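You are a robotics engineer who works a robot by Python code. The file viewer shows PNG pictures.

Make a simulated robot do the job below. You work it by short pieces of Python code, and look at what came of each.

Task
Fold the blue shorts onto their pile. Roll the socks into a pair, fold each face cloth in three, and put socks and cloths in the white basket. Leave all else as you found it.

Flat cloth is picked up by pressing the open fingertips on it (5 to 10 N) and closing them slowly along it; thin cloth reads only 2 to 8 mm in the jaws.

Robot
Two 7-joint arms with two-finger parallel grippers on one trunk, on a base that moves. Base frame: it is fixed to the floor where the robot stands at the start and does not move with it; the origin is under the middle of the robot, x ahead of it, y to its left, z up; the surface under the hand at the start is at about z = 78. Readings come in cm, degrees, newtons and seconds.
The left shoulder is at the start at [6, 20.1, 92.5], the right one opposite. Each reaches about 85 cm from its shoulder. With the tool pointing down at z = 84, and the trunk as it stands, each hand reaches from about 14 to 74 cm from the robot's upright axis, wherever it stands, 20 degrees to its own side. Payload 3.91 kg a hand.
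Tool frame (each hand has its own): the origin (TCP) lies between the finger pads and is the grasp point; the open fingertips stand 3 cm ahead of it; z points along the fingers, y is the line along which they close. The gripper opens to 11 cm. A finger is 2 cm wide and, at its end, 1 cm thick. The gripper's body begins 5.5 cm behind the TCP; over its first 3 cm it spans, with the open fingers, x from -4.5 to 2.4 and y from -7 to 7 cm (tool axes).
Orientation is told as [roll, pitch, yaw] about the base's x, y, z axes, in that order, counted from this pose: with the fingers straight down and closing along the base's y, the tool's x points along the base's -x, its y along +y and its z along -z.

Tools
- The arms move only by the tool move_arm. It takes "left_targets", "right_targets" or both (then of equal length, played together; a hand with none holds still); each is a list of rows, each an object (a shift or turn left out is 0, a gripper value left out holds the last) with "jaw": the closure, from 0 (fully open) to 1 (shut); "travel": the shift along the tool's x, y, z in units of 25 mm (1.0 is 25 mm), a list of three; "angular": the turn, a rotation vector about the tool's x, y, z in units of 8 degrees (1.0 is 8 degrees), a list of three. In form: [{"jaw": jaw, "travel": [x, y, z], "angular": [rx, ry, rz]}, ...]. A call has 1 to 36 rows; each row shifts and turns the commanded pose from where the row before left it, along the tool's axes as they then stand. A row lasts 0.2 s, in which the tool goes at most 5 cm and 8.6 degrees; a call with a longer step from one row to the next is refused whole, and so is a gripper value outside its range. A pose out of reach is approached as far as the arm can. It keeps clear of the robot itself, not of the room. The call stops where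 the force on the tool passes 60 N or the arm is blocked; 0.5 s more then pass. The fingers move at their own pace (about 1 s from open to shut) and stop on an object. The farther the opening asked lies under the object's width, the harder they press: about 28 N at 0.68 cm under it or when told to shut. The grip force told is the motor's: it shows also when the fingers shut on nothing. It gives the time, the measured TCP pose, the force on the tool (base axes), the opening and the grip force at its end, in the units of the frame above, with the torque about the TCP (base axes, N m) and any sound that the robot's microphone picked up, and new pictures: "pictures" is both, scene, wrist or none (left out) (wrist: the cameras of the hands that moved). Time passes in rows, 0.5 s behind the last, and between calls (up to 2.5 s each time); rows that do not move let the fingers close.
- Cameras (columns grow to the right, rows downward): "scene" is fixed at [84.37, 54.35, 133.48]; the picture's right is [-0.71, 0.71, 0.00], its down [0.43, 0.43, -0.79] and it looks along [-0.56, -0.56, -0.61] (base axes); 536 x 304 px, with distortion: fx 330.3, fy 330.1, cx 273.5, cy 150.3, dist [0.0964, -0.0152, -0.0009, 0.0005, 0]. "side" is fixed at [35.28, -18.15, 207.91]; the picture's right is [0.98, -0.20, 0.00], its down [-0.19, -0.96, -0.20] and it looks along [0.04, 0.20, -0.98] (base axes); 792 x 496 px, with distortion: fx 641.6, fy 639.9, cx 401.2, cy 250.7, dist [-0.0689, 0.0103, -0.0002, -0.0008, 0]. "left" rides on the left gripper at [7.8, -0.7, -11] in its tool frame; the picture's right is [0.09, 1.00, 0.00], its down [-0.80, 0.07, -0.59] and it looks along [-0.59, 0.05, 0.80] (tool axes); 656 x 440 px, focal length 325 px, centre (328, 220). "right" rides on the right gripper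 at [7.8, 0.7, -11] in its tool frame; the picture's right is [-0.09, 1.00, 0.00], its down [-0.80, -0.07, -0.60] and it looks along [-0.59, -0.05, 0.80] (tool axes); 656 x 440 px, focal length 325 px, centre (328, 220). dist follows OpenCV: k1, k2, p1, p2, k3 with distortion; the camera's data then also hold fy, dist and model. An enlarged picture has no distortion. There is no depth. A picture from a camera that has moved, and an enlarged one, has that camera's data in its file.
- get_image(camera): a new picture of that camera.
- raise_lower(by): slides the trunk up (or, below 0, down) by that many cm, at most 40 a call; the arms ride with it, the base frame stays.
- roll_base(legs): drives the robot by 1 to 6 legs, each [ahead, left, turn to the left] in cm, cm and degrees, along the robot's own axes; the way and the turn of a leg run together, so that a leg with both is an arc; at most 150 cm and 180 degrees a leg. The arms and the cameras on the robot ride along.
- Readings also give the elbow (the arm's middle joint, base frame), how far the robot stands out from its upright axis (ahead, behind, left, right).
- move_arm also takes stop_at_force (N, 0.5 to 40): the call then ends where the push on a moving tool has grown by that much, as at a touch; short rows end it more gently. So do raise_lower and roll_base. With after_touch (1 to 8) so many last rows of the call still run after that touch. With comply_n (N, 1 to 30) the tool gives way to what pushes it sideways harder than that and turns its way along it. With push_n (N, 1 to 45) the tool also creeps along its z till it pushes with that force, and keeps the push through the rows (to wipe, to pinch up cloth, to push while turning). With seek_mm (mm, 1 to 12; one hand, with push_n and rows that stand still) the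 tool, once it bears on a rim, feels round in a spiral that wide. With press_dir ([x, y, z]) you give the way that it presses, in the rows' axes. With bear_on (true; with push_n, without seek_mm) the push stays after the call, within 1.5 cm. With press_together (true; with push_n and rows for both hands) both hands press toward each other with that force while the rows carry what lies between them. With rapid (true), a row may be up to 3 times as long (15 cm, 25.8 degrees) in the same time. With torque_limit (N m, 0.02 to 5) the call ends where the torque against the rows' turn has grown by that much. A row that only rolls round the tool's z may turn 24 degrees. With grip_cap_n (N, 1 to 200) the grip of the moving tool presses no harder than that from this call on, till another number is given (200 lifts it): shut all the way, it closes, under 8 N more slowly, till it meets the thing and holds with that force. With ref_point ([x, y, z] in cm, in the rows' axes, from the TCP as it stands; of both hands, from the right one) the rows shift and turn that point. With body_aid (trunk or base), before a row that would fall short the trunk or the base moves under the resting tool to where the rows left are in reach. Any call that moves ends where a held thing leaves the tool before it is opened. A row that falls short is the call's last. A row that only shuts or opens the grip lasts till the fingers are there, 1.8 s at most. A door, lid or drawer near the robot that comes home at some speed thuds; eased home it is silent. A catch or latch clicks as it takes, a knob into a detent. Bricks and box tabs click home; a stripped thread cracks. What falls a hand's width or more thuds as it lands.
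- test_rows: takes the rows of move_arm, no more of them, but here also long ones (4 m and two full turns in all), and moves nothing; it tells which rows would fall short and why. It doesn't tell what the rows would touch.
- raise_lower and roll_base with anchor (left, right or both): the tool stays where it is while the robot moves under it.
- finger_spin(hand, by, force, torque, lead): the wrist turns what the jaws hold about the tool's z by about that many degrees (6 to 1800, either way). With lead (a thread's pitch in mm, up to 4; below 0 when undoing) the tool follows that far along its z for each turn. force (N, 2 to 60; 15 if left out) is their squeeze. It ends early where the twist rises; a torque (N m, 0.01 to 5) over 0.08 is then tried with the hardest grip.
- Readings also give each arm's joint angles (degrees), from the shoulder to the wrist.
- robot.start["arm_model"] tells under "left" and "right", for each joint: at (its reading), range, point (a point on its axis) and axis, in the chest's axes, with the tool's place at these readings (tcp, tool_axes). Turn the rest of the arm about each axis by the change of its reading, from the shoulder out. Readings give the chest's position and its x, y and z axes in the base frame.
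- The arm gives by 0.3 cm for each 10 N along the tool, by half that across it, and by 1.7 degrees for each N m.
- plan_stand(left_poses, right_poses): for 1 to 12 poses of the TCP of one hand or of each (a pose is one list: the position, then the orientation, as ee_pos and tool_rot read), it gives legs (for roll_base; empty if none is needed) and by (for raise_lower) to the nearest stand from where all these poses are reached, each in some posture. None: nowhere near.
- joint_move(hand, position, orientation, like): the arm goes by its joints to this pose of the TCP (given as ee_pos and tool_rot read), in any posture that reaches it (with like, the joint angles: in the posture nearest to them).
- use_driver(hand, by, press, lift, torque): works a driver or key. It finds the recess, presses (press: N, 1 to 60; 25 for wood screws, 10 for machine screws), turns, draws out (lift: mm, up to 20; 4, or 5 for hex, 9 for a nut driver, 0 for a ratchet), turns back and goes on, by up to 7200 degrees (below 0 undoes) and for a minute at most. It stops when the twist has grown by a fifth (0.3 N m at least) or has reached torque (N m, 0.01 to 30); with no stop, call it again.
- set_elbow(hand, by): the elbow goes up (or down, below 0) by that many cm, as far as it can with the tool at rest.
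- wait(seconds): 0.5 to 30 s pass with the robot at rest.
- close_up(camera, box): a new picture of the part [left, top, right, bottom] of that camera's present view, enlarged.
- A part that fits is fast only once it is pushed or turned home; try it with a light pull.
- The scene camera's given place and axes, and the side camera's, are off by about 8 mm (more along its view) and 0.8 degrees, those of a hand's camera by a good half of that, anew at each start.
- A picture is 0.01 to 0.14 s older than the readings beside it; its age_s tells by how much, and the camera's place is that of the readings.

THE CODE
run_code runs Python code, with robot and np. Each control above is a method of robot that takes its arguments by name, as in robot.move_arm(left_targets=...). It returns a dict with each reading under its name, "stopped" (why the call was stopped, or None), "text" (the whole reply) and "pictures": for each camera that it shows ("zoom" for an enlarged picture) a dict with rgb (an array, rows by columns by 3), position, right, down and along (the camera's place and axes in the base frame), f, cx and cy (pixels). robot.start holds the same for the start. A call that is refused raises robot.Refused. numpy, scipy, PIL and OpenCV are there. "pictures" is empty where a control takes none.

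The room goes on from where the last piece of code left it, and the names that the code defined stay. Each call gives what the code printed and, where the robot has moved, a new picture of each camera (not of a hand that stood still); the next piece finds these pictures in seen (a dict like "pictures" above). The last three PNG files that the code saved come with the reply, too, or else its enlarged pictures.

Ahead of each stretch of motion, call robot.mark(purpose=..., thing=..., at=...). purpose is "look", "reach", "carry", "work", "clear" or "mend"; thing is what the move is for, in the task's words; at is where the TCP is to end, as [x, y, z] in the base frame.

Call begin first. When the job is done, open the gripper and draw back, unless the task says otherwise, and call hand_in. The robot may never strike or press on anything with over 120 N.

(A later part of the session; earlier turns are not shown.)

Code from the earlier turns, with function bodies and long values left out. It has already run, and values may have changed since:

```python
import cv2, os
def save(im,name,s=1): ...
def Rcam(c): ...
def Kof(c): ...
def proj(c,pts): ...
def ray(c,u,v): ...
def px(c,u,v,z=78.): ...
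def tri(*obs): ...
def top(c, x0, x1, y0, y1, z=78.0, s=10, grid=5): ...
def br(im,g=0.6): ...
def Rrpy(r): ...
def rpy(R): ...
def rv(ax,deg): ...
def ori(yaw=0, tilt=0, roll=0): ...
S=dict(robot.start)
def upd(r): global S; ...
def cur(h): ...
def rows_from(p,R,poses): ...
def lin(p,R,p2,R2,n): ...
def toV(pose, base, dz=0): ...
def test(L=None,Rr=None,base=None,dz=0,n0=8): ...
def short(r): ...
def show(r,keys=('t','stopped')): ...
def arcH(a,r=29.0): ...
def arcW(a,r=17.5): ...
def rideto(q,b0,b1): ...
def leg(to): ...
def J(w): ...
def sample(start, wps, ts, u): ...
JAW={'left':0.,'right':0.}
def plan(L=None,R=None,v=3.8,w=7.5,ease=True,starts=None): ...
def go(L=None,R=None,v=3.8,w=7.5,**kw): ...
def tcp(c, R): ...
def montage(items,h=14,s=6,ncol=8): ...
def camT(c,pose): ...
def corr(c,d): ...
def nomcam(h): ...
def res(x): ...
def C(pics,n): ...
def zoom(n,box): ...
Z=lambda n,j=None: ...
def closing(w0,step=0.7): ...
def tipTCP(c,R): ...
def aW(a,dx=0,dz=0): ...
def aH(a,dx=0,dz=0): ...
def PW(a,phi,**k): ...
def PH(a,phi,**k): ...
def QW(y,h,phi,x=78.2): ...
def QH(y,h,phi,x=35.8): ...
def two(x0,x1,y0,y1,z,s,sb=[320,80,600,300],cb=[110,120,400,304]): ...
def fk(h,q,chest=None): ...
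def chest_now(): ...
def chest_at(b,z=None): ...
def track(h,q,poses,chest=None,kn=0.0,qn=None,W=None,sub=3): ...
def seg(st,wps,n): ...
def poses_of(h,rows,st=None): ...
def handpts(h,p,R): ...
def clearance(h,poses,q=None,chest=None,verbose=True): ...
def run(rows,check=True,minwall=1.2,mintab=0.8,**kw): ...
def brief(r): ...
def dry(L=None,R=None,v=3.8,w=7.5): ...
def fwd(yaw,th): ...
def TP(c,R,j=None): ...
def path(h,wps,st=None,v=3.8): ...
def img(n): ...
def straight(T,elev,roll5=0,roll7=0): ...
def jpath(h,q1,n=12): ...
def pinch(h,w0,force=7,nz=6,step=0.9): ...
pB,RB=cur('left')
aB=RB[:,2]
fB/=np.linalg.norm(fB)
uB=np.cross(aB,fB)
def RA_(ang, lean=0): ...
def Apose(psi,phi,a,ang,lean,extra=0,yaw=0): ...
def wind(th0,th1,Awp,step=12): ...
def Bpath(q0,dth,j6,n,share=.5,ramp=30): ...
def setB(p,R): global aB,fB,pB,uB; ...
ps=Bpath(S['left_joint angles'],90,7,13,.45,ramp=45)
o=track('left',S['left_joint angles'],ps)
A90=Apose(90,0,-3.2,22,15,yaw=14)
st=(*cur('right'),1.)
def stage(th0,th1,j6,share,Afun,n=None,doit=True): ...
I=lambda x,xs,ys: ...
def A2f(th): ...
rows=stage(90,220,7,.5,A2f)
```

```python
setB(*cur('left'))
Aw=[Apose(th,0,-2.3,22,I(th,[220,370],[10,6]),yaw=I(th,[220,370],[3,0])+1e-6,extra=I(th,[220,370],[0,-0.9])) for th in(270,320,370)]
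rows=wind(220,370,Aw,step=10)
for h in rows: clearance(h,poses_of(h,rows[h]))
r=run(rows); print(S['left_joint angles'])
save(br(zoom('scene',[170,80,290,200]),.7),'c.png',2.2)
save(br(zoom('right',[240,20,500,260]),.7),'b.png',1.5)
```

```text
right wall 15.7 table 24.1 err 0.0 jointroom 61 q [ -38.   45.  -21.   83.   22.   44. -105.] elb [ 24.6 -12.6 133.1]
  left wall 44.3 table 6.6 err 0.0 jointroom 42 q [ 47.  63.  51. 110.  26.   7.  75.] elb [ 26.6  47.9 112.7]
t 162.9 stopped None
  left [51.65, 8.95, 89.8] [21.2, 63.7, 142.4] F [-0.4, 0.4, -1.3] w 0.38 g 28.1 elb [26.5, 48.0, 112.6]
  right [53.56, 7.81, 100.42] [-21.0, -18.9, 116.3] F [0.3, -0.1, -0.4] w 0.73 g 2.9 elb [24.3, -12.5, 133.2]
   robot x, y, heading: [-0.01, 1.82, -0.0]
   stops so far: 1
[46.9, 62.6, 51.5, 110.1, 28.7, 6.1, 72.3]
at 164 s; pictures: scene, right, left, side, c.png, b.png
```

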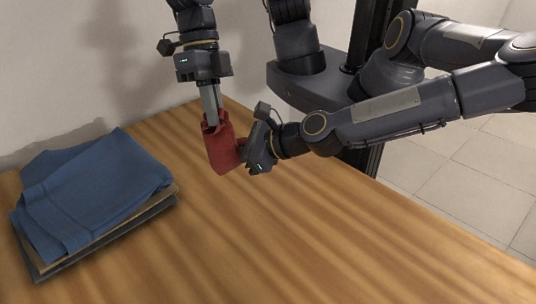

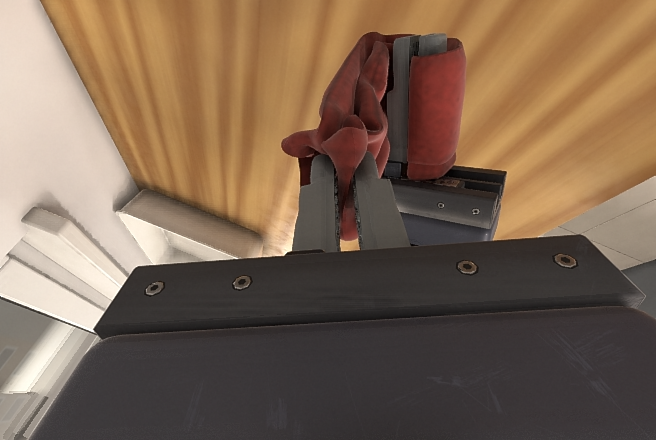

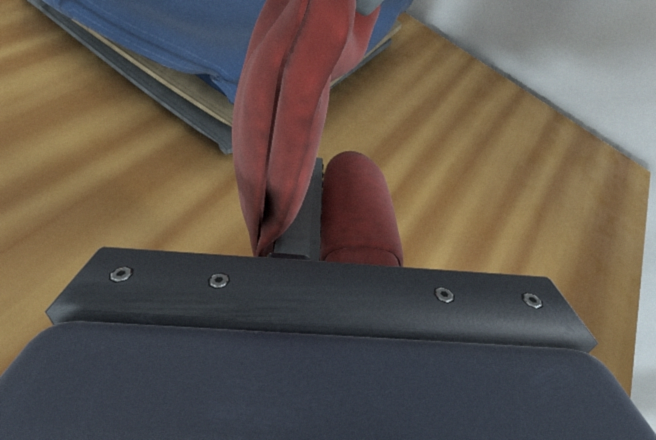

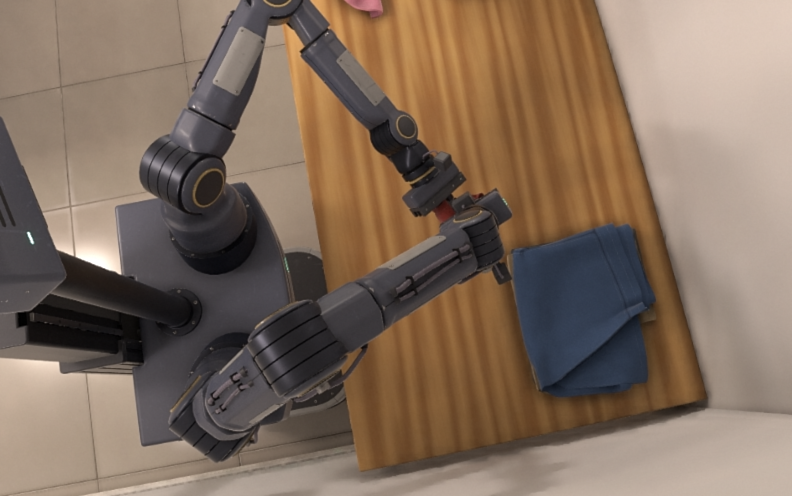

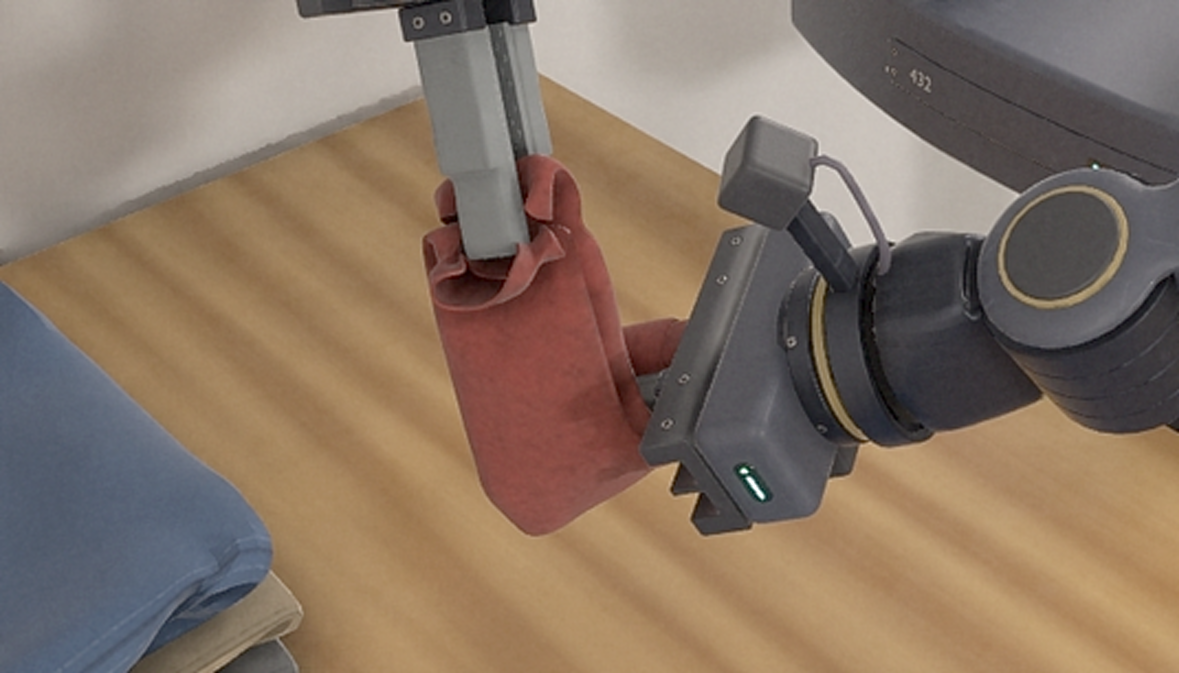

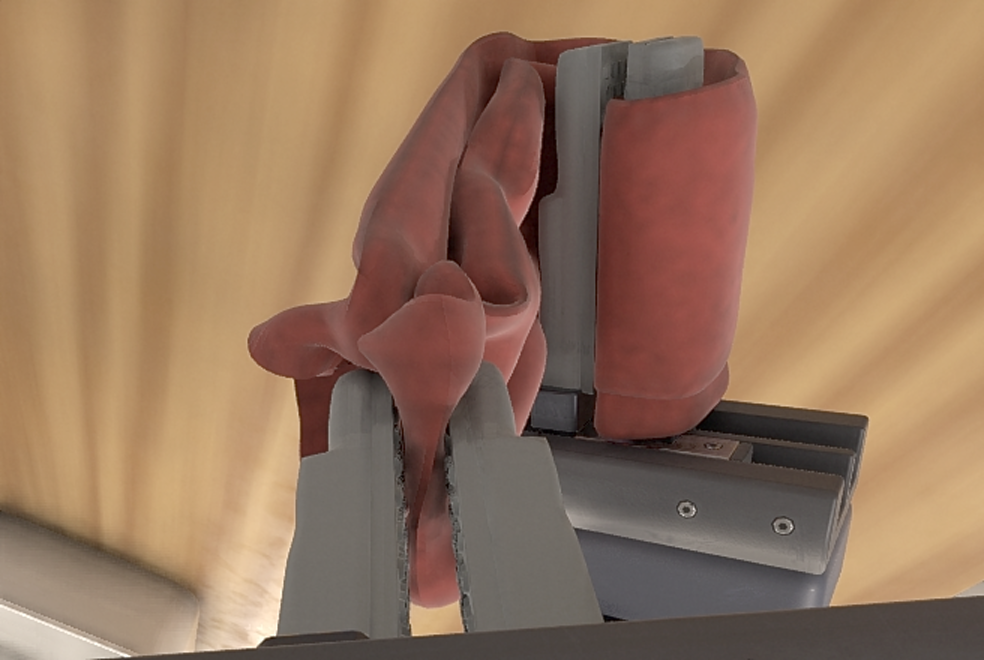

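```python
setB(*cur('left'))
def Apose2(D,r,phi,a,ang,lean=0):
    t=np.cos(np.radians(phi))*uB-np.sin(np.radians(phi))*fB; n=np.cos(np.radians(phi))*fB+np.sin(np.radians(phi))*uB
    return TP(pB+a*aB+r*n+D*t,RA_(ang,lean),1.)
Aw=[Apose2(6.6,2.5,30,-2,36,4),Apose2(5.5,2.7,60,-1.7,50,2),Apose2(4.5,2.9,90,-1.4,62,0),Apose2(3.6,3.0,118,-1.2,72,0)]
rows=wind(370,385,Aw,step=1)
for h in rows: clearance(h,poses_of(h,rows[h]))
r=run(rows); print(S['left_joint angles'])
save(br(zoom('scene',[180,100,300,200]),.7),'c.png',2.2)
save(br(zoom('right',[220,20,500,260]),.7),'b.png',1.5)
```

```text
right wall -2.2 table 8.5 err 0.0 jointroom 21 q [  14.   65.   37.  131.   -5.  -63. -121.] elb [ 35.6 -30.3 116.5]
  left wall 44.3 table 7.7 err 0.0 jointroom 42 q [ 46.  62.  50. 110.  36.   7.  80.] elb [ 26.7  47.8 113. ]
  right wall -2.2 table 8.5 err 0.0 jointroom 21 q [  14.   65.   37.  131.   -5.  -63. -121.] elb [ 35.6 -30.3 116.5]
Traceback (most recent call last):
  File "code68", line 9, in <module>
    r=run(rows); print(S['left_joint angles'])
  File "code27", line 30, in run
    if w_<minwall or t_<mintab: clearance(h,poses_of(h,x)); raise RuntimeError('clearance')
                                                            ^^^^^^^^^^^^^^^^^^^^^^^^^^^^^^^
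RuntimeError: clearance
at 167 s; pictures: scene, side
```

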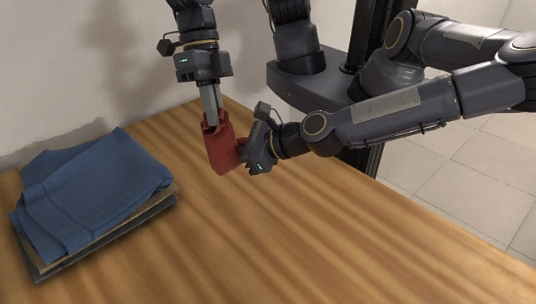

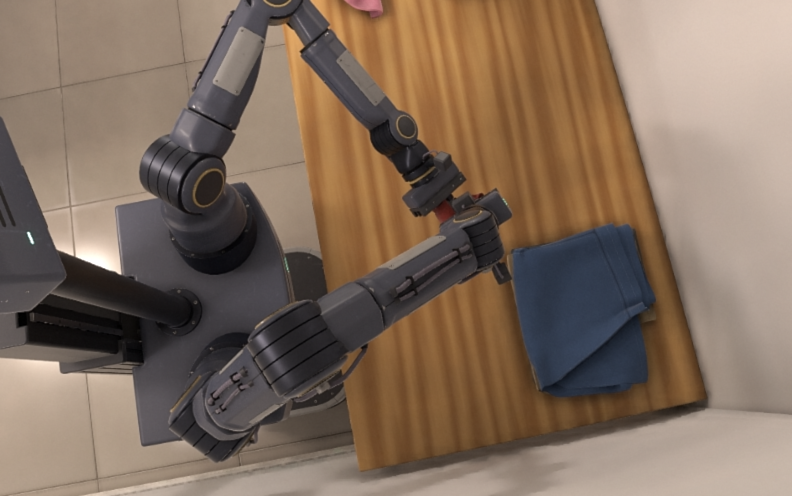

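```python
Aw=[Apose2(6.6,2.5,30,-2,30,4),Apose2(5.5,2.7,60,-1.7,38,2),Apose2(4.5,2.9,90,-1.4,45,0),Apose2(3.7,3.0,118,-1.2,50,0)]
rows=wind(370,385,Aw,step=1.2)
for h in rows: clearance(h,poses_of(h,rows[h]))
r=run(rows,minwall=2); print(S['left_joint angles'])
save(br(zoom('scene',[180,100,300,200]),.7),'c.png',2.2)
save(br(zoom('right',[220,20,500,260]),.7),'b.png',1.5)
```

```text
right wall -1.6 table 12.2 err 0.0 jointroom 28 q [  12.   49.   38.  124.   22.  -26. -131.] elb [ 30.9 -30.7 124.7]
  left wall 44.3 table 7.7 err 0.0 jointroom 42 q [ 46.  62.  50. 110.  36.   7.  80.] elb [ 26.7  47.8 113. ]
  right wall -1.6 table 12.2 err 0.0 jointroom 28 q [  12.   49.   38.  124.   22.  -26. -131.] elb [ 30.9 -30.7 124.7]
Traceback (most recent call last):
  File "code69", line 5, in <module>
    r=run(rows,minwall=2); print(S['left_joint angles'])
  File "code27", line 30, in run
    if w_<minwall or t_<mintab: clearance(h,poses_of(h,x)); raise RuntimeError('clearance')
                                                            ^^^^^^^^^^^^^^^^^^^^^^^^^^^^^^^
RuntimeError: clearance
at 168 s; pictures: scene, side
```

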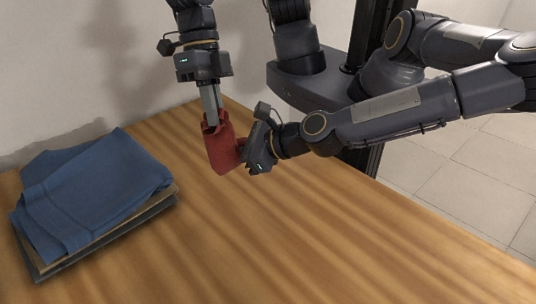

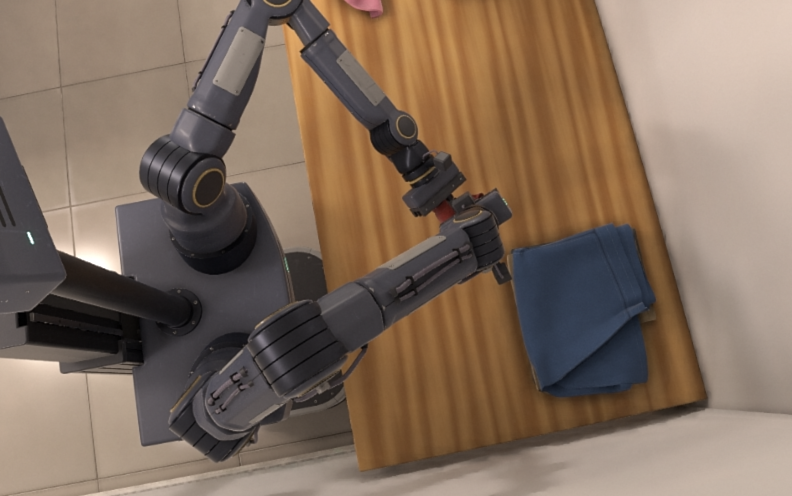

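```python
r=upd(robot.roll_base(legs=[leg([-0.2,16,0])])); brief(r)
setB(*cur('left'))
Aw=[Apose2(6.6,2.5,30,-2,34,4),Apose2(5.5,2.7,60,-1.7,46,2),Apose2(4.5,2.9,90,-1.4,56,0),Apose2(3.7,3.0,118,-1.2,64,0)]
rows=wind(370,385,Aw,step=1.1)
for h in rows: clearance(h,poses_of(h,rows[h]))
r=run(rows,minwall=2); print(S['left_joint angles'])
save(br(zoom('scene',[200,110,340,230]),.7),'c.png',2.2)
save(br(zoom('right',[220,20,500,260]),.7),'b.png',1.5)
```

```text
t 170.0 stopped None
  left [51.39, 23.2, 89.82] [20.5, 63.7, 141.6] F [-0.5, 0.4, -1.2] w 0.38 g 28.1 elb [26.2, 62.1, 112.7]
  right [53.34, 22.01, 100.44] [-21.0, -18.8, 116.3] F [0.2, -0.2, 0.1] w 0.73 g 3.1 elb [24.1, 1.7, 133.2]
   robot x, y, heading: [0.03, 16.05, -0.1]
   stops so far: 1
  right wall 11.8 table 9.8 err 0.0 jointroom 22 q [  15.   59.   39.  130.    3.  -50. -123.] elb [ 33.7 -17.  119.5]
  left wall 58.5 table 7.7 err 0.0 jointroom 42 q [ 46.  62.  50. 110.  36.   7.  80.] elb [ 26.4  61.9 113.1]
t 173.5 stopped None
  left [51.4, 23.08, 89.78] [42.4, 55.9, 166.8] F [-2.0, -0.1, -1.0] w 0.38 g 28.3 elb [26.3, 61.9, 113.0]
  right [44.87, 19.68, 92.42] [-63.9, -24.8, 119.1] F [2.0, 0.0, 1.1] w 0.73 g 3.7 elb [33.6, -18.1, 118.5]
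   robot x, y, heading: [0.03, 16.03, -0.1]
   stops so far: 1
[46.4, 62.0, 50.6, 110.2, 36.0, 6.6, 79.9]
at 174 s; pictures: scene, right, left, side, c.png, b.png
```

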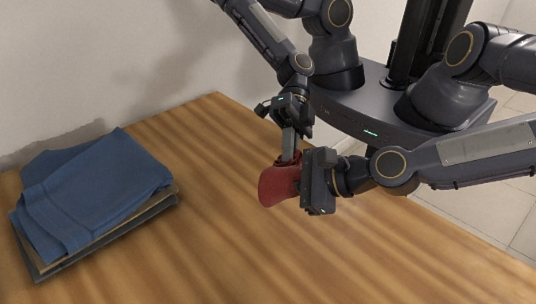

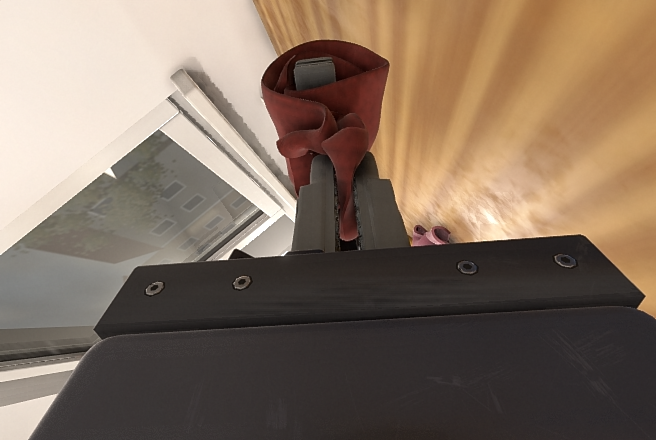

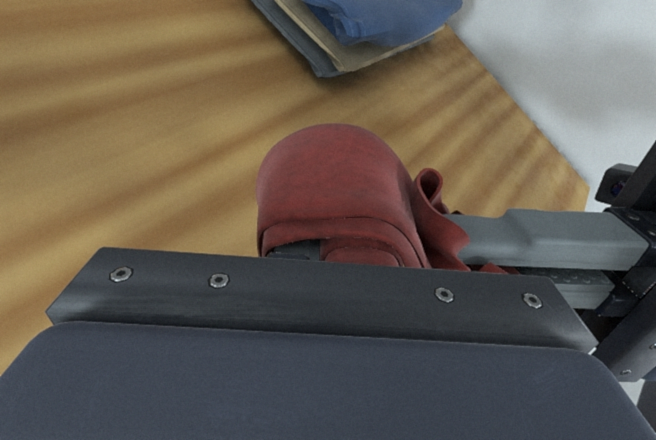

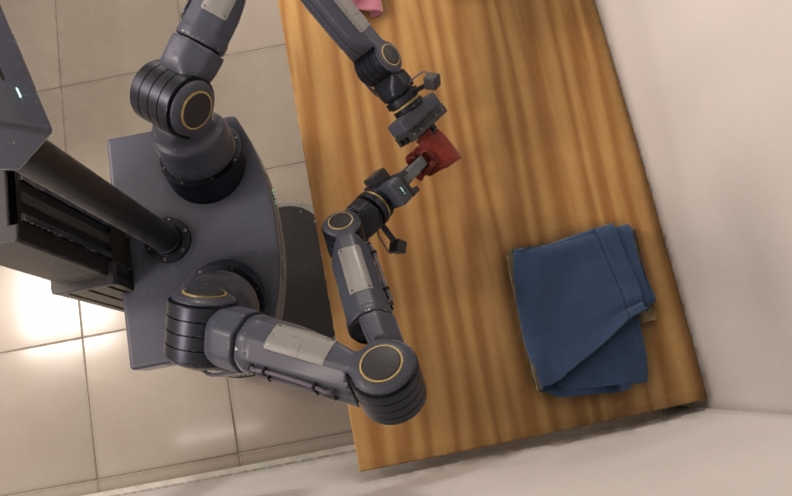

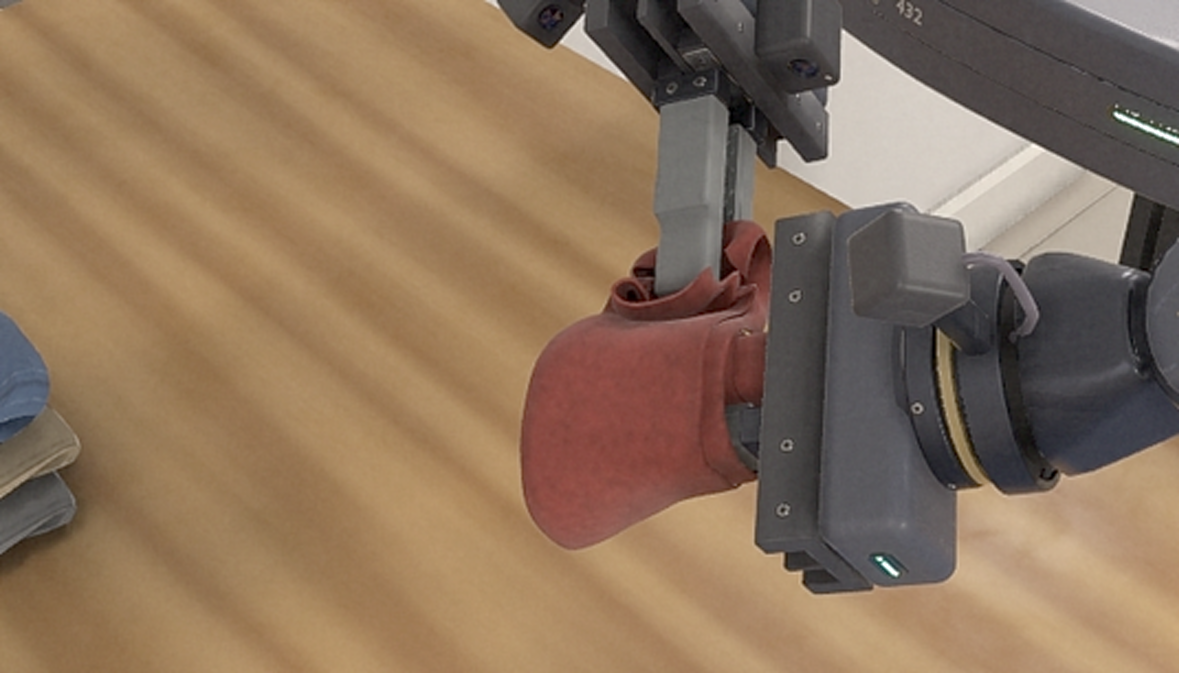

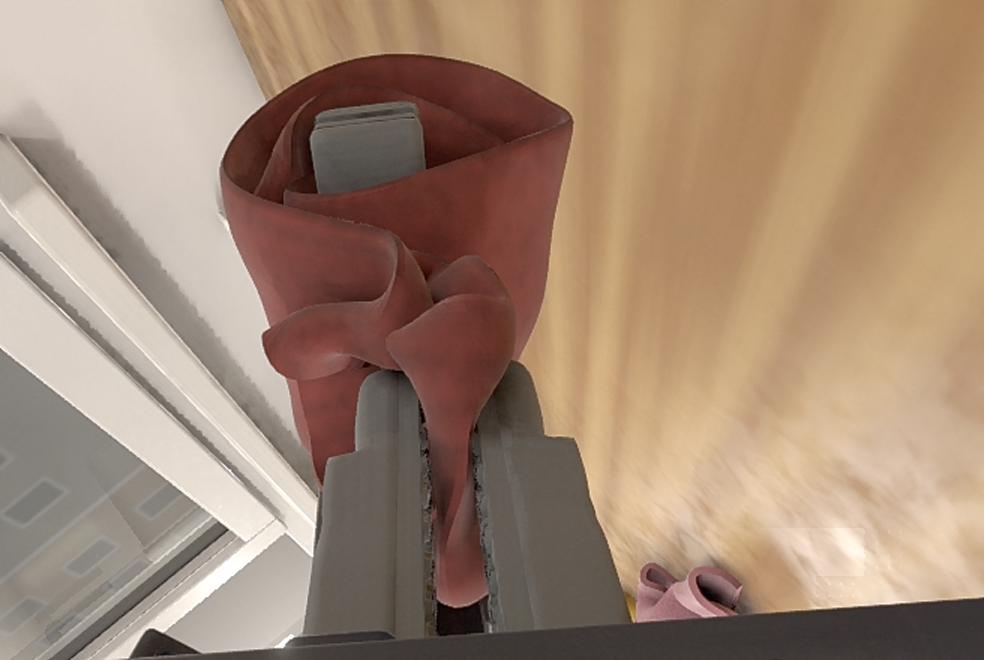

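```python
Aw=[Apose2(6.5,3.0,120,-1.2,68,0),Apose2(9.7,3.0,122,-1.2,70,0)]
rows=plan(None,Aw,v=0.7); clearance('right',poses_of('right',rows['right']))
r=run(rows,stop_at_force=7)
save(br(zoom('scene',[200,110,340,230]),.7),'c.png',2.2)
save(br(zoom('right',[220,20,500,260]),.7),'b.png',1.5)
```

```text
right wall 11.1 table 5.6 err 0.0 jointroom 14 q [  19.   73.   35.  138.  -10.  -72. -127.] elb [ 36.5 -17.1 111.1]
t 176.4 stopped stopped in row 9 (right hand): the held thing left the tool; the commanded pose is now the measured one
  left [51.4, 23.13, 89.82] [42.6, 55.9, 166.9] F [-0.5, 0.2, -1.3] w 0.38 g 28.1 elb [26.3, 61.9, 113.1]
  right [40.49, 18.78, 89.49] [-69.2, -24.2, 118.9] F [0.4, -0.6, 0.2] w 0.0 g 16.6 elb [35.9, -17.3, 112.7]
   robot x, y, heading: [0.03, 16.03, -0.1]
   stops so far: 1
   stopped in row 9 (right hand): the held thing left the tool; the commanded pose is now the measured one
at 177 s; pictures: scene, right, side, c.png, b.png
```

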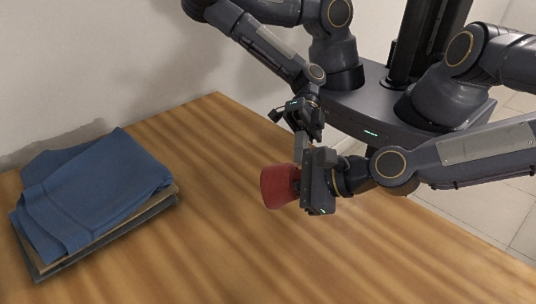

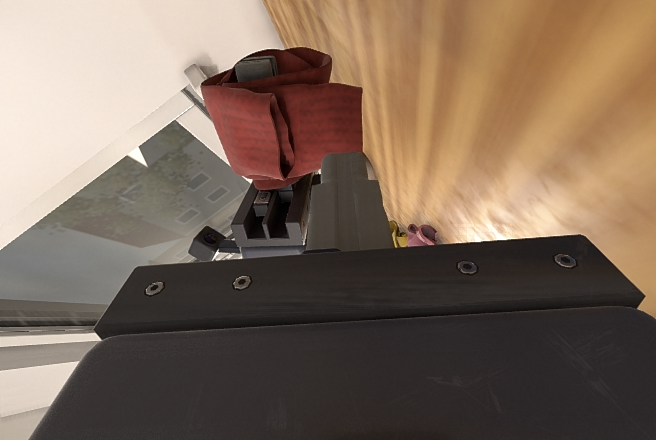

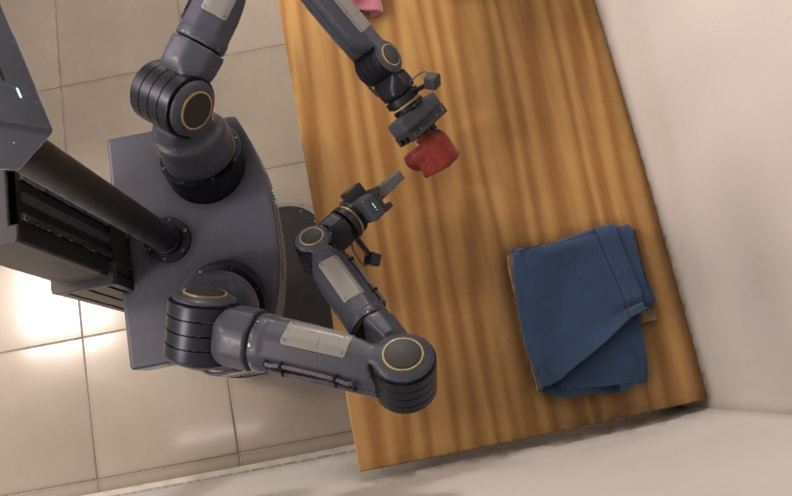

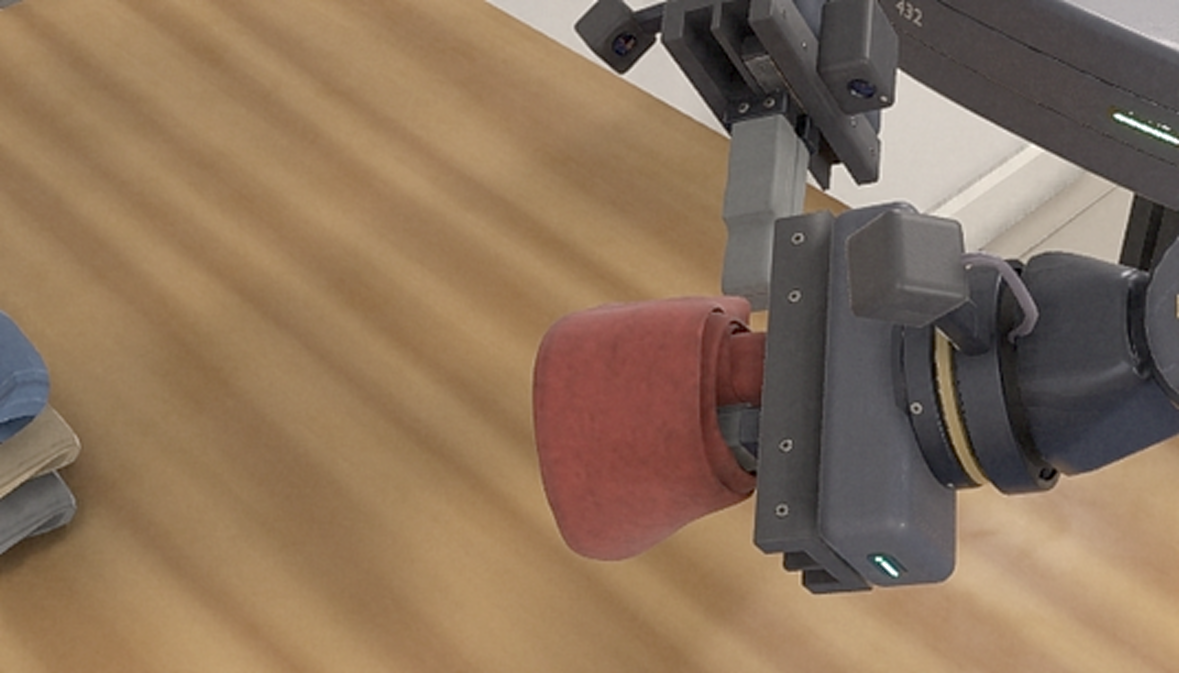

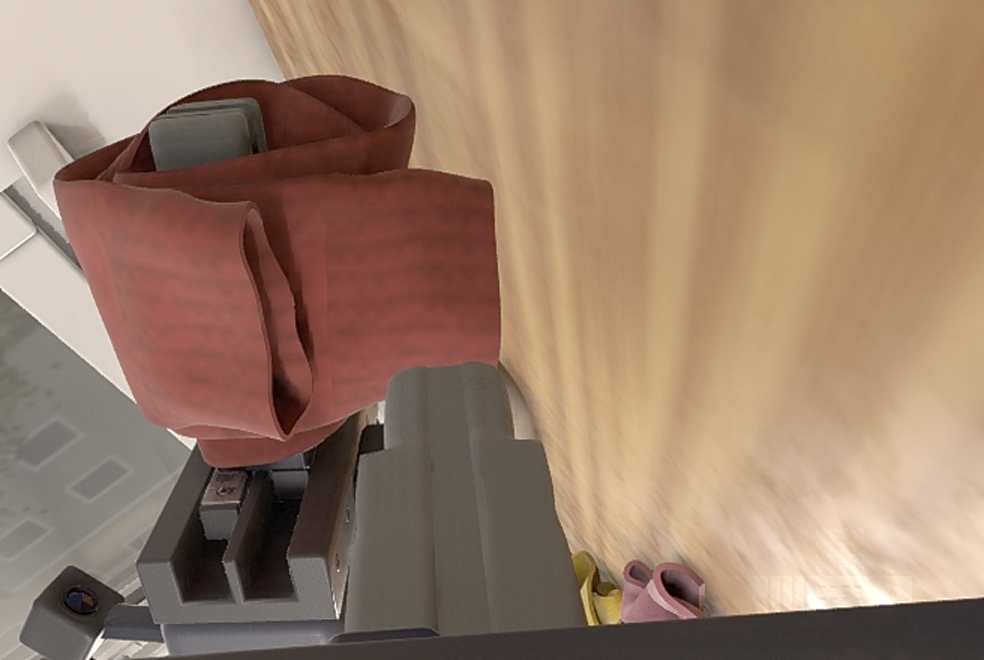

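```python
def planeview(c,o,ex,ey,x0,x1,y0,y1,s=40,grid=1):
    W=int((x1-x0)*s);H=int((y1-y0)*s)
    X,Y=np.meshgrid(x0+(np.arange(W)+.5)/s,y1-(np.arange(H)+.5)/s)
    uv=proj(c,o+X.reshape(-1,1)*ex+Y.reshape(-1,1)*ey).astype(np.float32)
    im=np.ascontiguousarray(cv2.remap(br(c,.75),uv[:,0].reshape(H,W),uv[:,1].reshape(H,W),cv2.INTER_CUBIC)); ov=im.copy()
    for x in np.arange(np.ceil(x0/grid)*grid,x1,grid): cv2.line(ov,(int((x-x0)*s),0),(int((x-x0)*s),H),(255,255,255),1)
    for y in np.arange(np.ceil(y0/grid)*grid,y1,grid): cv2.line(ov,(0,int((y1-y)*s)),(W,int((y1-y)*s)),(255,255,255),1)
    im=cv2.addWeighted(ov,.25,im,.75,0)
    for x in np.arange(np.ceil(x0/grid)*grid,x1,grid): cv2.putText(im,'%g'%x,(int((x-x0)*s)+2,12),0,.4,(0,255,255),1)
    for y in np.arange(np.ceil(y0/grid)*grid,y1,grid): cv2.putText(im,'%g'%y,(2,int((y1-y)*s)-2),0,.4,(255,255,0),1)
    return im
setB(*cur('left'))
a=planeview(zoom('side',[380,110,490,200]),pB,fB,-aB,-8,8,-7,8)
b=planeview(img('right'),pB-2*fB,-aB,uB,-7,8,-8,7)
save(np.hstack([a,b]),'a.png')
```

```text
at 177 s; pictures: a.png
```

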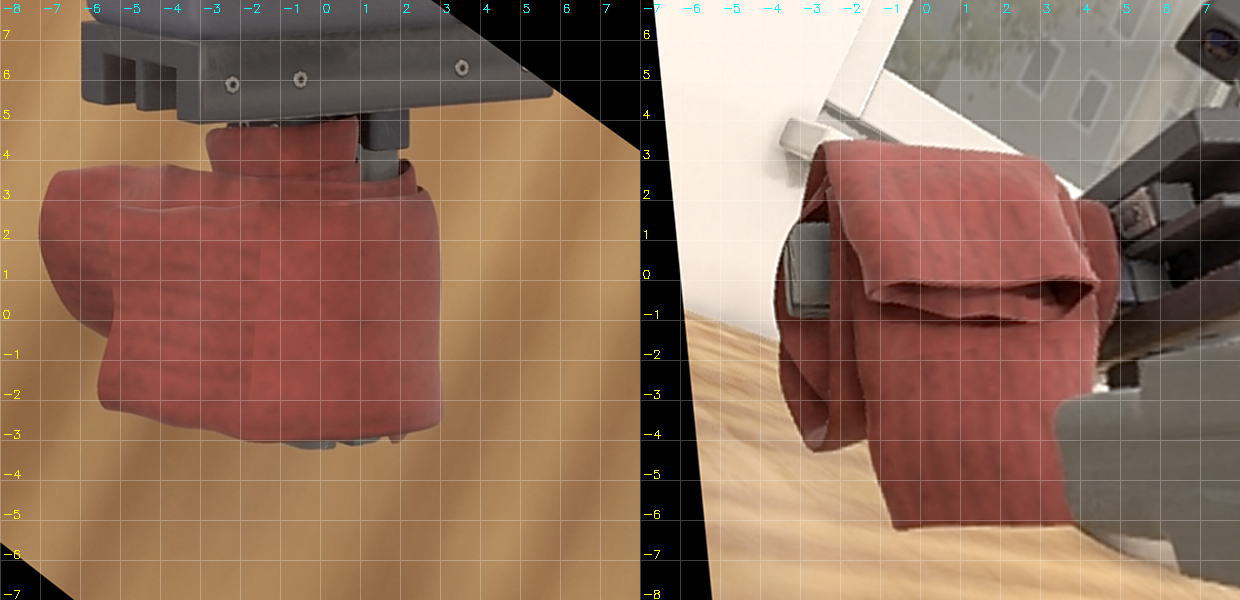

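```python
robot.mark(purpose='reach',thing='rolled socks',at=list(pB+1.2*aB))
def Ap(f,u,a,ang,w): return TP(pB+f*fB+u*uB+a*aB,RA_(ang),J(w))
Aw=[Ap(-10,5,0,48,6),Ap(-3,8,1.2,16,11),Ap(-0.9,-2.3,1.2,10,11)]
dry(None,Aw,v=2.5); go(None,Aw,v=2.5)
go(None,[Ap(-0.3,-2.3,1.2,10,7.5),Ap(0.2,-2.3,1.2,10,5.0)],v=0.3)
save(br(zoom('scene',[200,110,340,230]),.7),'c.png',2.2)
save(br(zoom('right',[200,40,480,280]),.7),'b.png',1.5)
```

```text
14 rows every row is in reach
  right wall 8.2 table 7.9 err 0.0 jointroom 14 q [ -23.   54.   -6.   83.   16.   45. -108.] elb [ 31.   -0.7 127.7]
t 180.8 stopped None
  left [51.38, 23.16, 89.81] [42.6, 55.9, 166.9] F [-0.5, 0.4, -1.1] w 0.38 g 28.3 elb [26.3, 61.9, 113.1]
  right [50.81, 21.33, 89.88] [-10.0, -24.4, 119.0] F [-0.1, -0.3, 0.0] w 10.96 g 0.0 elb [31.0, -1.2, 127.7]
   robot x, y, heading: [0.03, 16.03, -0.1]
   stops so far: 1
t 181.9 stopped None
  left [51.37, 23.16, 89.79] [42.7, 55.8, 166.9] F [-0.9, 0.1, -1.1] w 0.38 g 28.0 elb [26.3, 61.9, 113.1]
  right [51.78, 21.71, 89.97] [-10.2, -24.5, 119.1] F [0.6, -0.1, 1.2] w 5.04 g 3.1 elb [31.4, -0.9, 127.2]
   robot x, y, heading: [0.03, 16.03, -0.1]
   stops so far: 1
at 182 s; pictures: scene, right, side, c.png, b.png
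```

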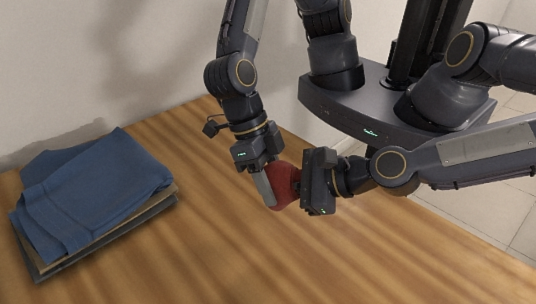

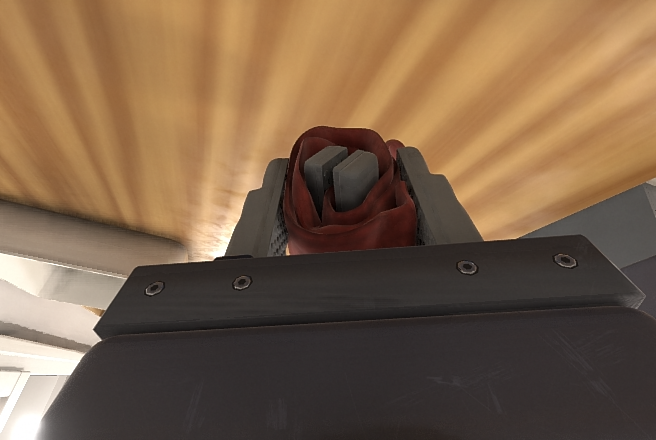

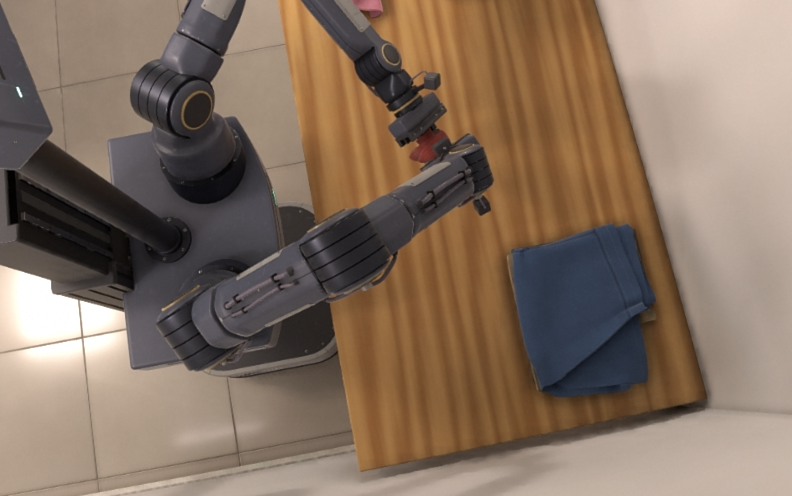

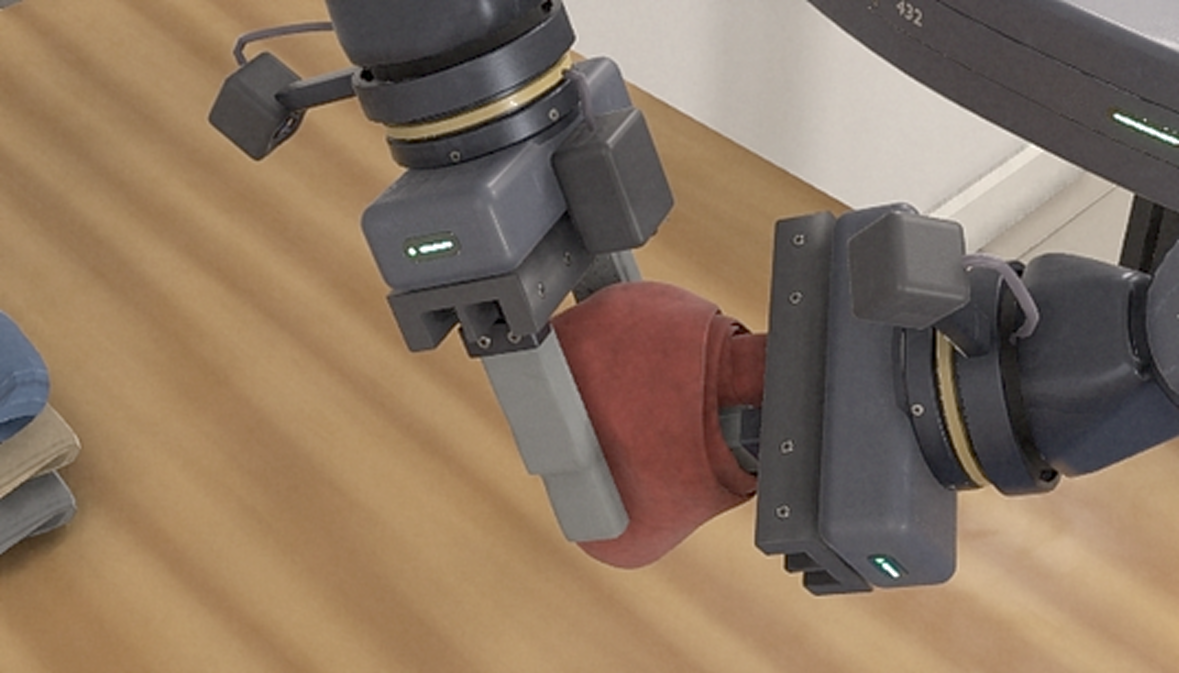

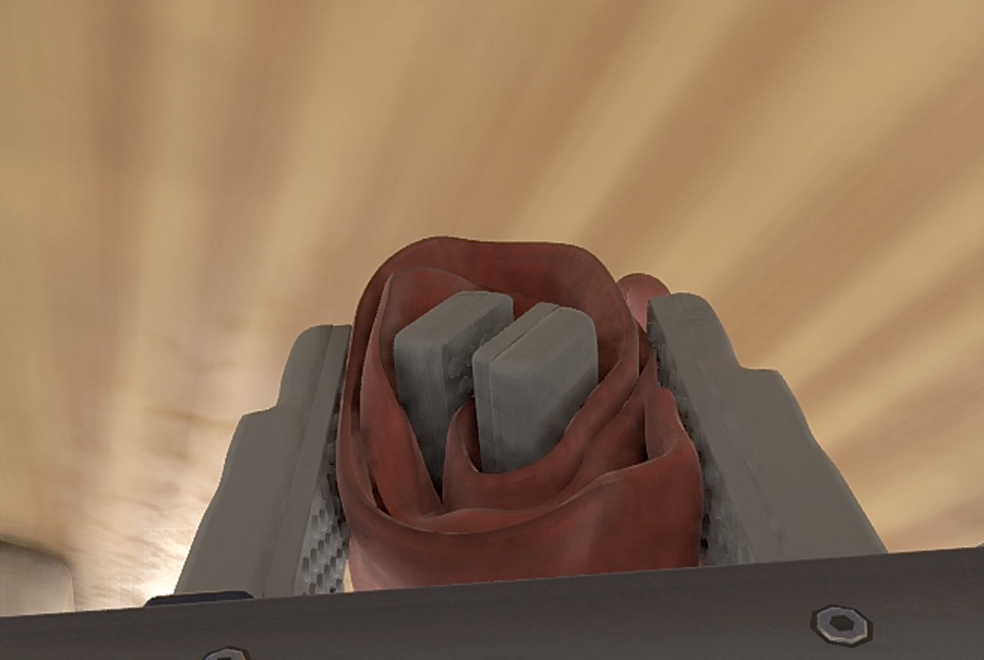

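```python
robot.mark(purpose='clear',thing='left fingers out of the sock roll',at=list(pB-12*aB))
r=run({'left':Z(2,J(0.9))})
pl,Rl=cur('left')
r=run({'left':[dict(travel=[0,0,-0.12],angular=[0,0,0]) for _ in range(7)]},stop_at_force=10)
save(br(zoom('scene',[200,110,340,230]),.7),'c.png',2.2)
save(br(zoom('right',[200,40,480,280]),.7),'b.png',1.5)
```

```text
t 182.8 stopped None
  left [51.39, 23.14, 89.79] [42.6, 55.9, 166.8] F [-1.8, -0.6, -2.3] w 0.73 g 0.1 elb [26.3, 61.9, 113.1]
  right [51.81, 21.71, 89.95] [-10.1, -24.5, 119.1] F [1.5, 0.6, 0.8] w 5.18 g 6.6 elb [31.4, -0.9, 127.1]
   robot x, y, heading: [0.03, 16.03, -0.1]
   stops so far: 1
t 184.5 stopped stopped in row 7 (right hand): the held thing left the tool; the commanded pose is now the measured one
  left [50.51, 24.76, 90.67] [42.7, 55.8, 167.0] F [-1.3, -0.9, -1.8] w 0.94 g 0.0 elb [24.7, 62.6, 114.5]
  right [51.8, 21.71, 89.93] [-10.2, -24.5, 119.1] F [1.1, 1.2, 0.2] w 4.97 g 0.7 elb [31.4, -0.9, 127.1]
   robot x, y, heading: [0.03, 16.03, -0.1]
   stops so far: 1
   stopped in row 7 (right hand): the held thing left the tool; the commanded pose is now the measured one
at 185 s; pictures: scene, left, side, c.png, b.png
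```

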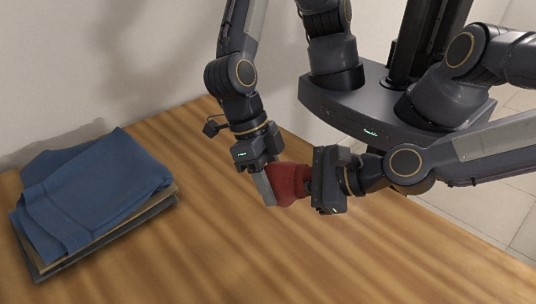

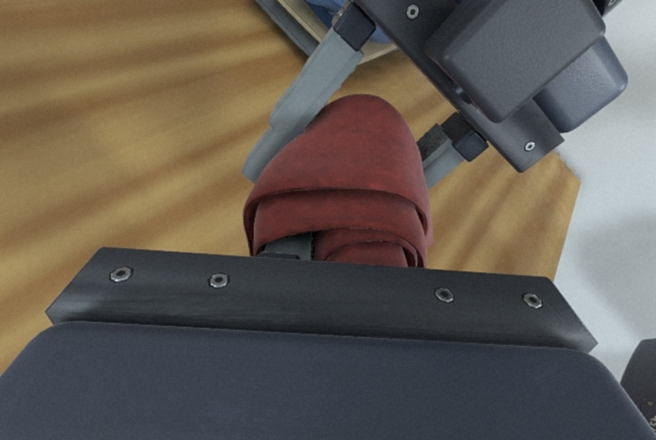

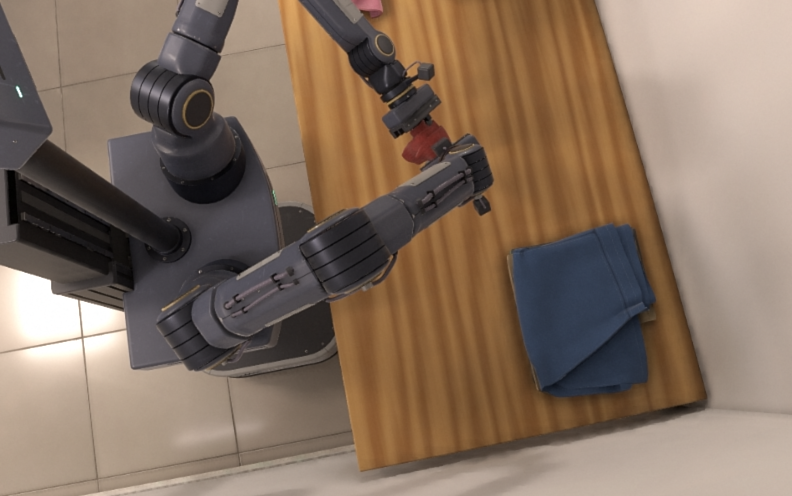

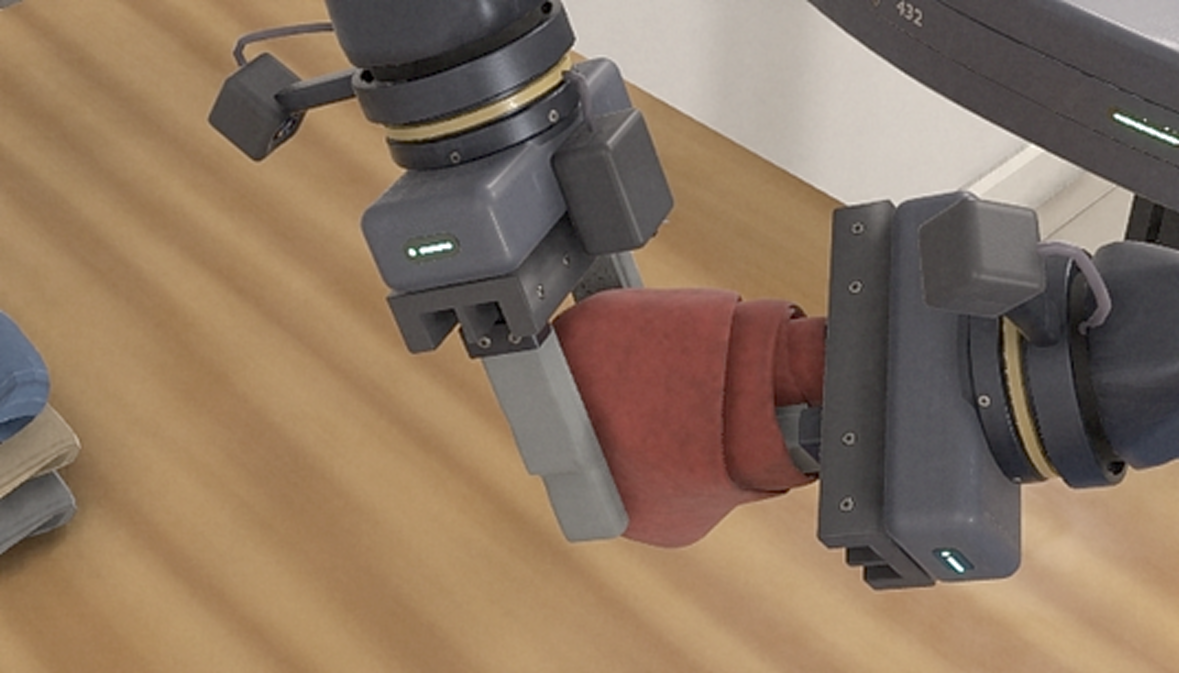

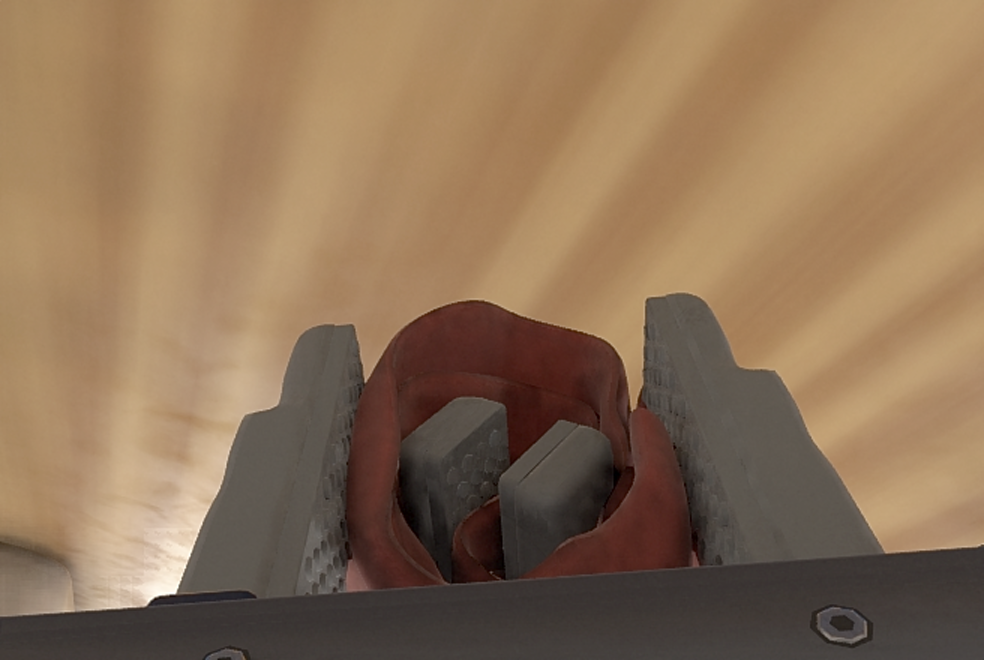

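```python
robot.mark(purpose='mend',thing='sock roll, inner wraps pulled along',at=list(pB))
JAW['right']=J(5.0)
r=run({'left':[dict(travel=[0,0,0.17],angular=[0,0,0]) for _ in range(5)]},stop_at_force=10)
pl,Rl=cur('left'); pr,Rr_=cur('right'); setB(pl,Rl)
def both(ang,dp,n):
    L=[];R=[]
    for i in range(1,n+1):
        t=i/n; Q=rv(fB,ang*t); c=pl+np.array(dp)*t
        L.append((c,Q@Rl)); R.append((c+Q@(pr-pl),Q@Rr_))
    return {'left':rows_from(pl,Rl,L),'right':rows_from(pr,Rr_,R)}
rows=both(33,[-1,0,-4.8],10)
print(robot.test_rows(left_targets=rows['left'],right_targets=rows['right'])['text'])
for h in rows: clearance(h,poses_of(h,rows[h]))
save(br(zoom('scene',[200,110,340,230]),.7),'c.png',2.2)
```

```text
t 186.8 stopped None
  left [51.33, 23.25, 89.82] [42.8, 55.8, 167.1] F [-5.5, 4.4, 1.5] w 0.84 g 0.0 elb [26.2, 62.0, 113.2]
  right [51.99, 21.46, 89.83] [-10.2, -24.2, 118.8] F [5.3, -3.9, -0.1] w 5.08 g 4.9 elb [31.4, -0.9, 127.1]
   robot x, y, heading: [0.03, 16.03, -0.1]
   stops so far: 1
every row is in reach
  left wall 54.9 table 7.7 err 0.0 jointroom 42 q [ -4.  47.  -1. 105.  36.  15. 110.] elb [ 30.2  42.6 128. ]
  right wall 19.7 table 2.1 err 0.0 jointroom 45 q [   3.   70.   14.   74.   29.   54. -127.] elb [ 37.6  -9.4 115.7]
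at 187 s; pictures: scene, left, side, c.png
```

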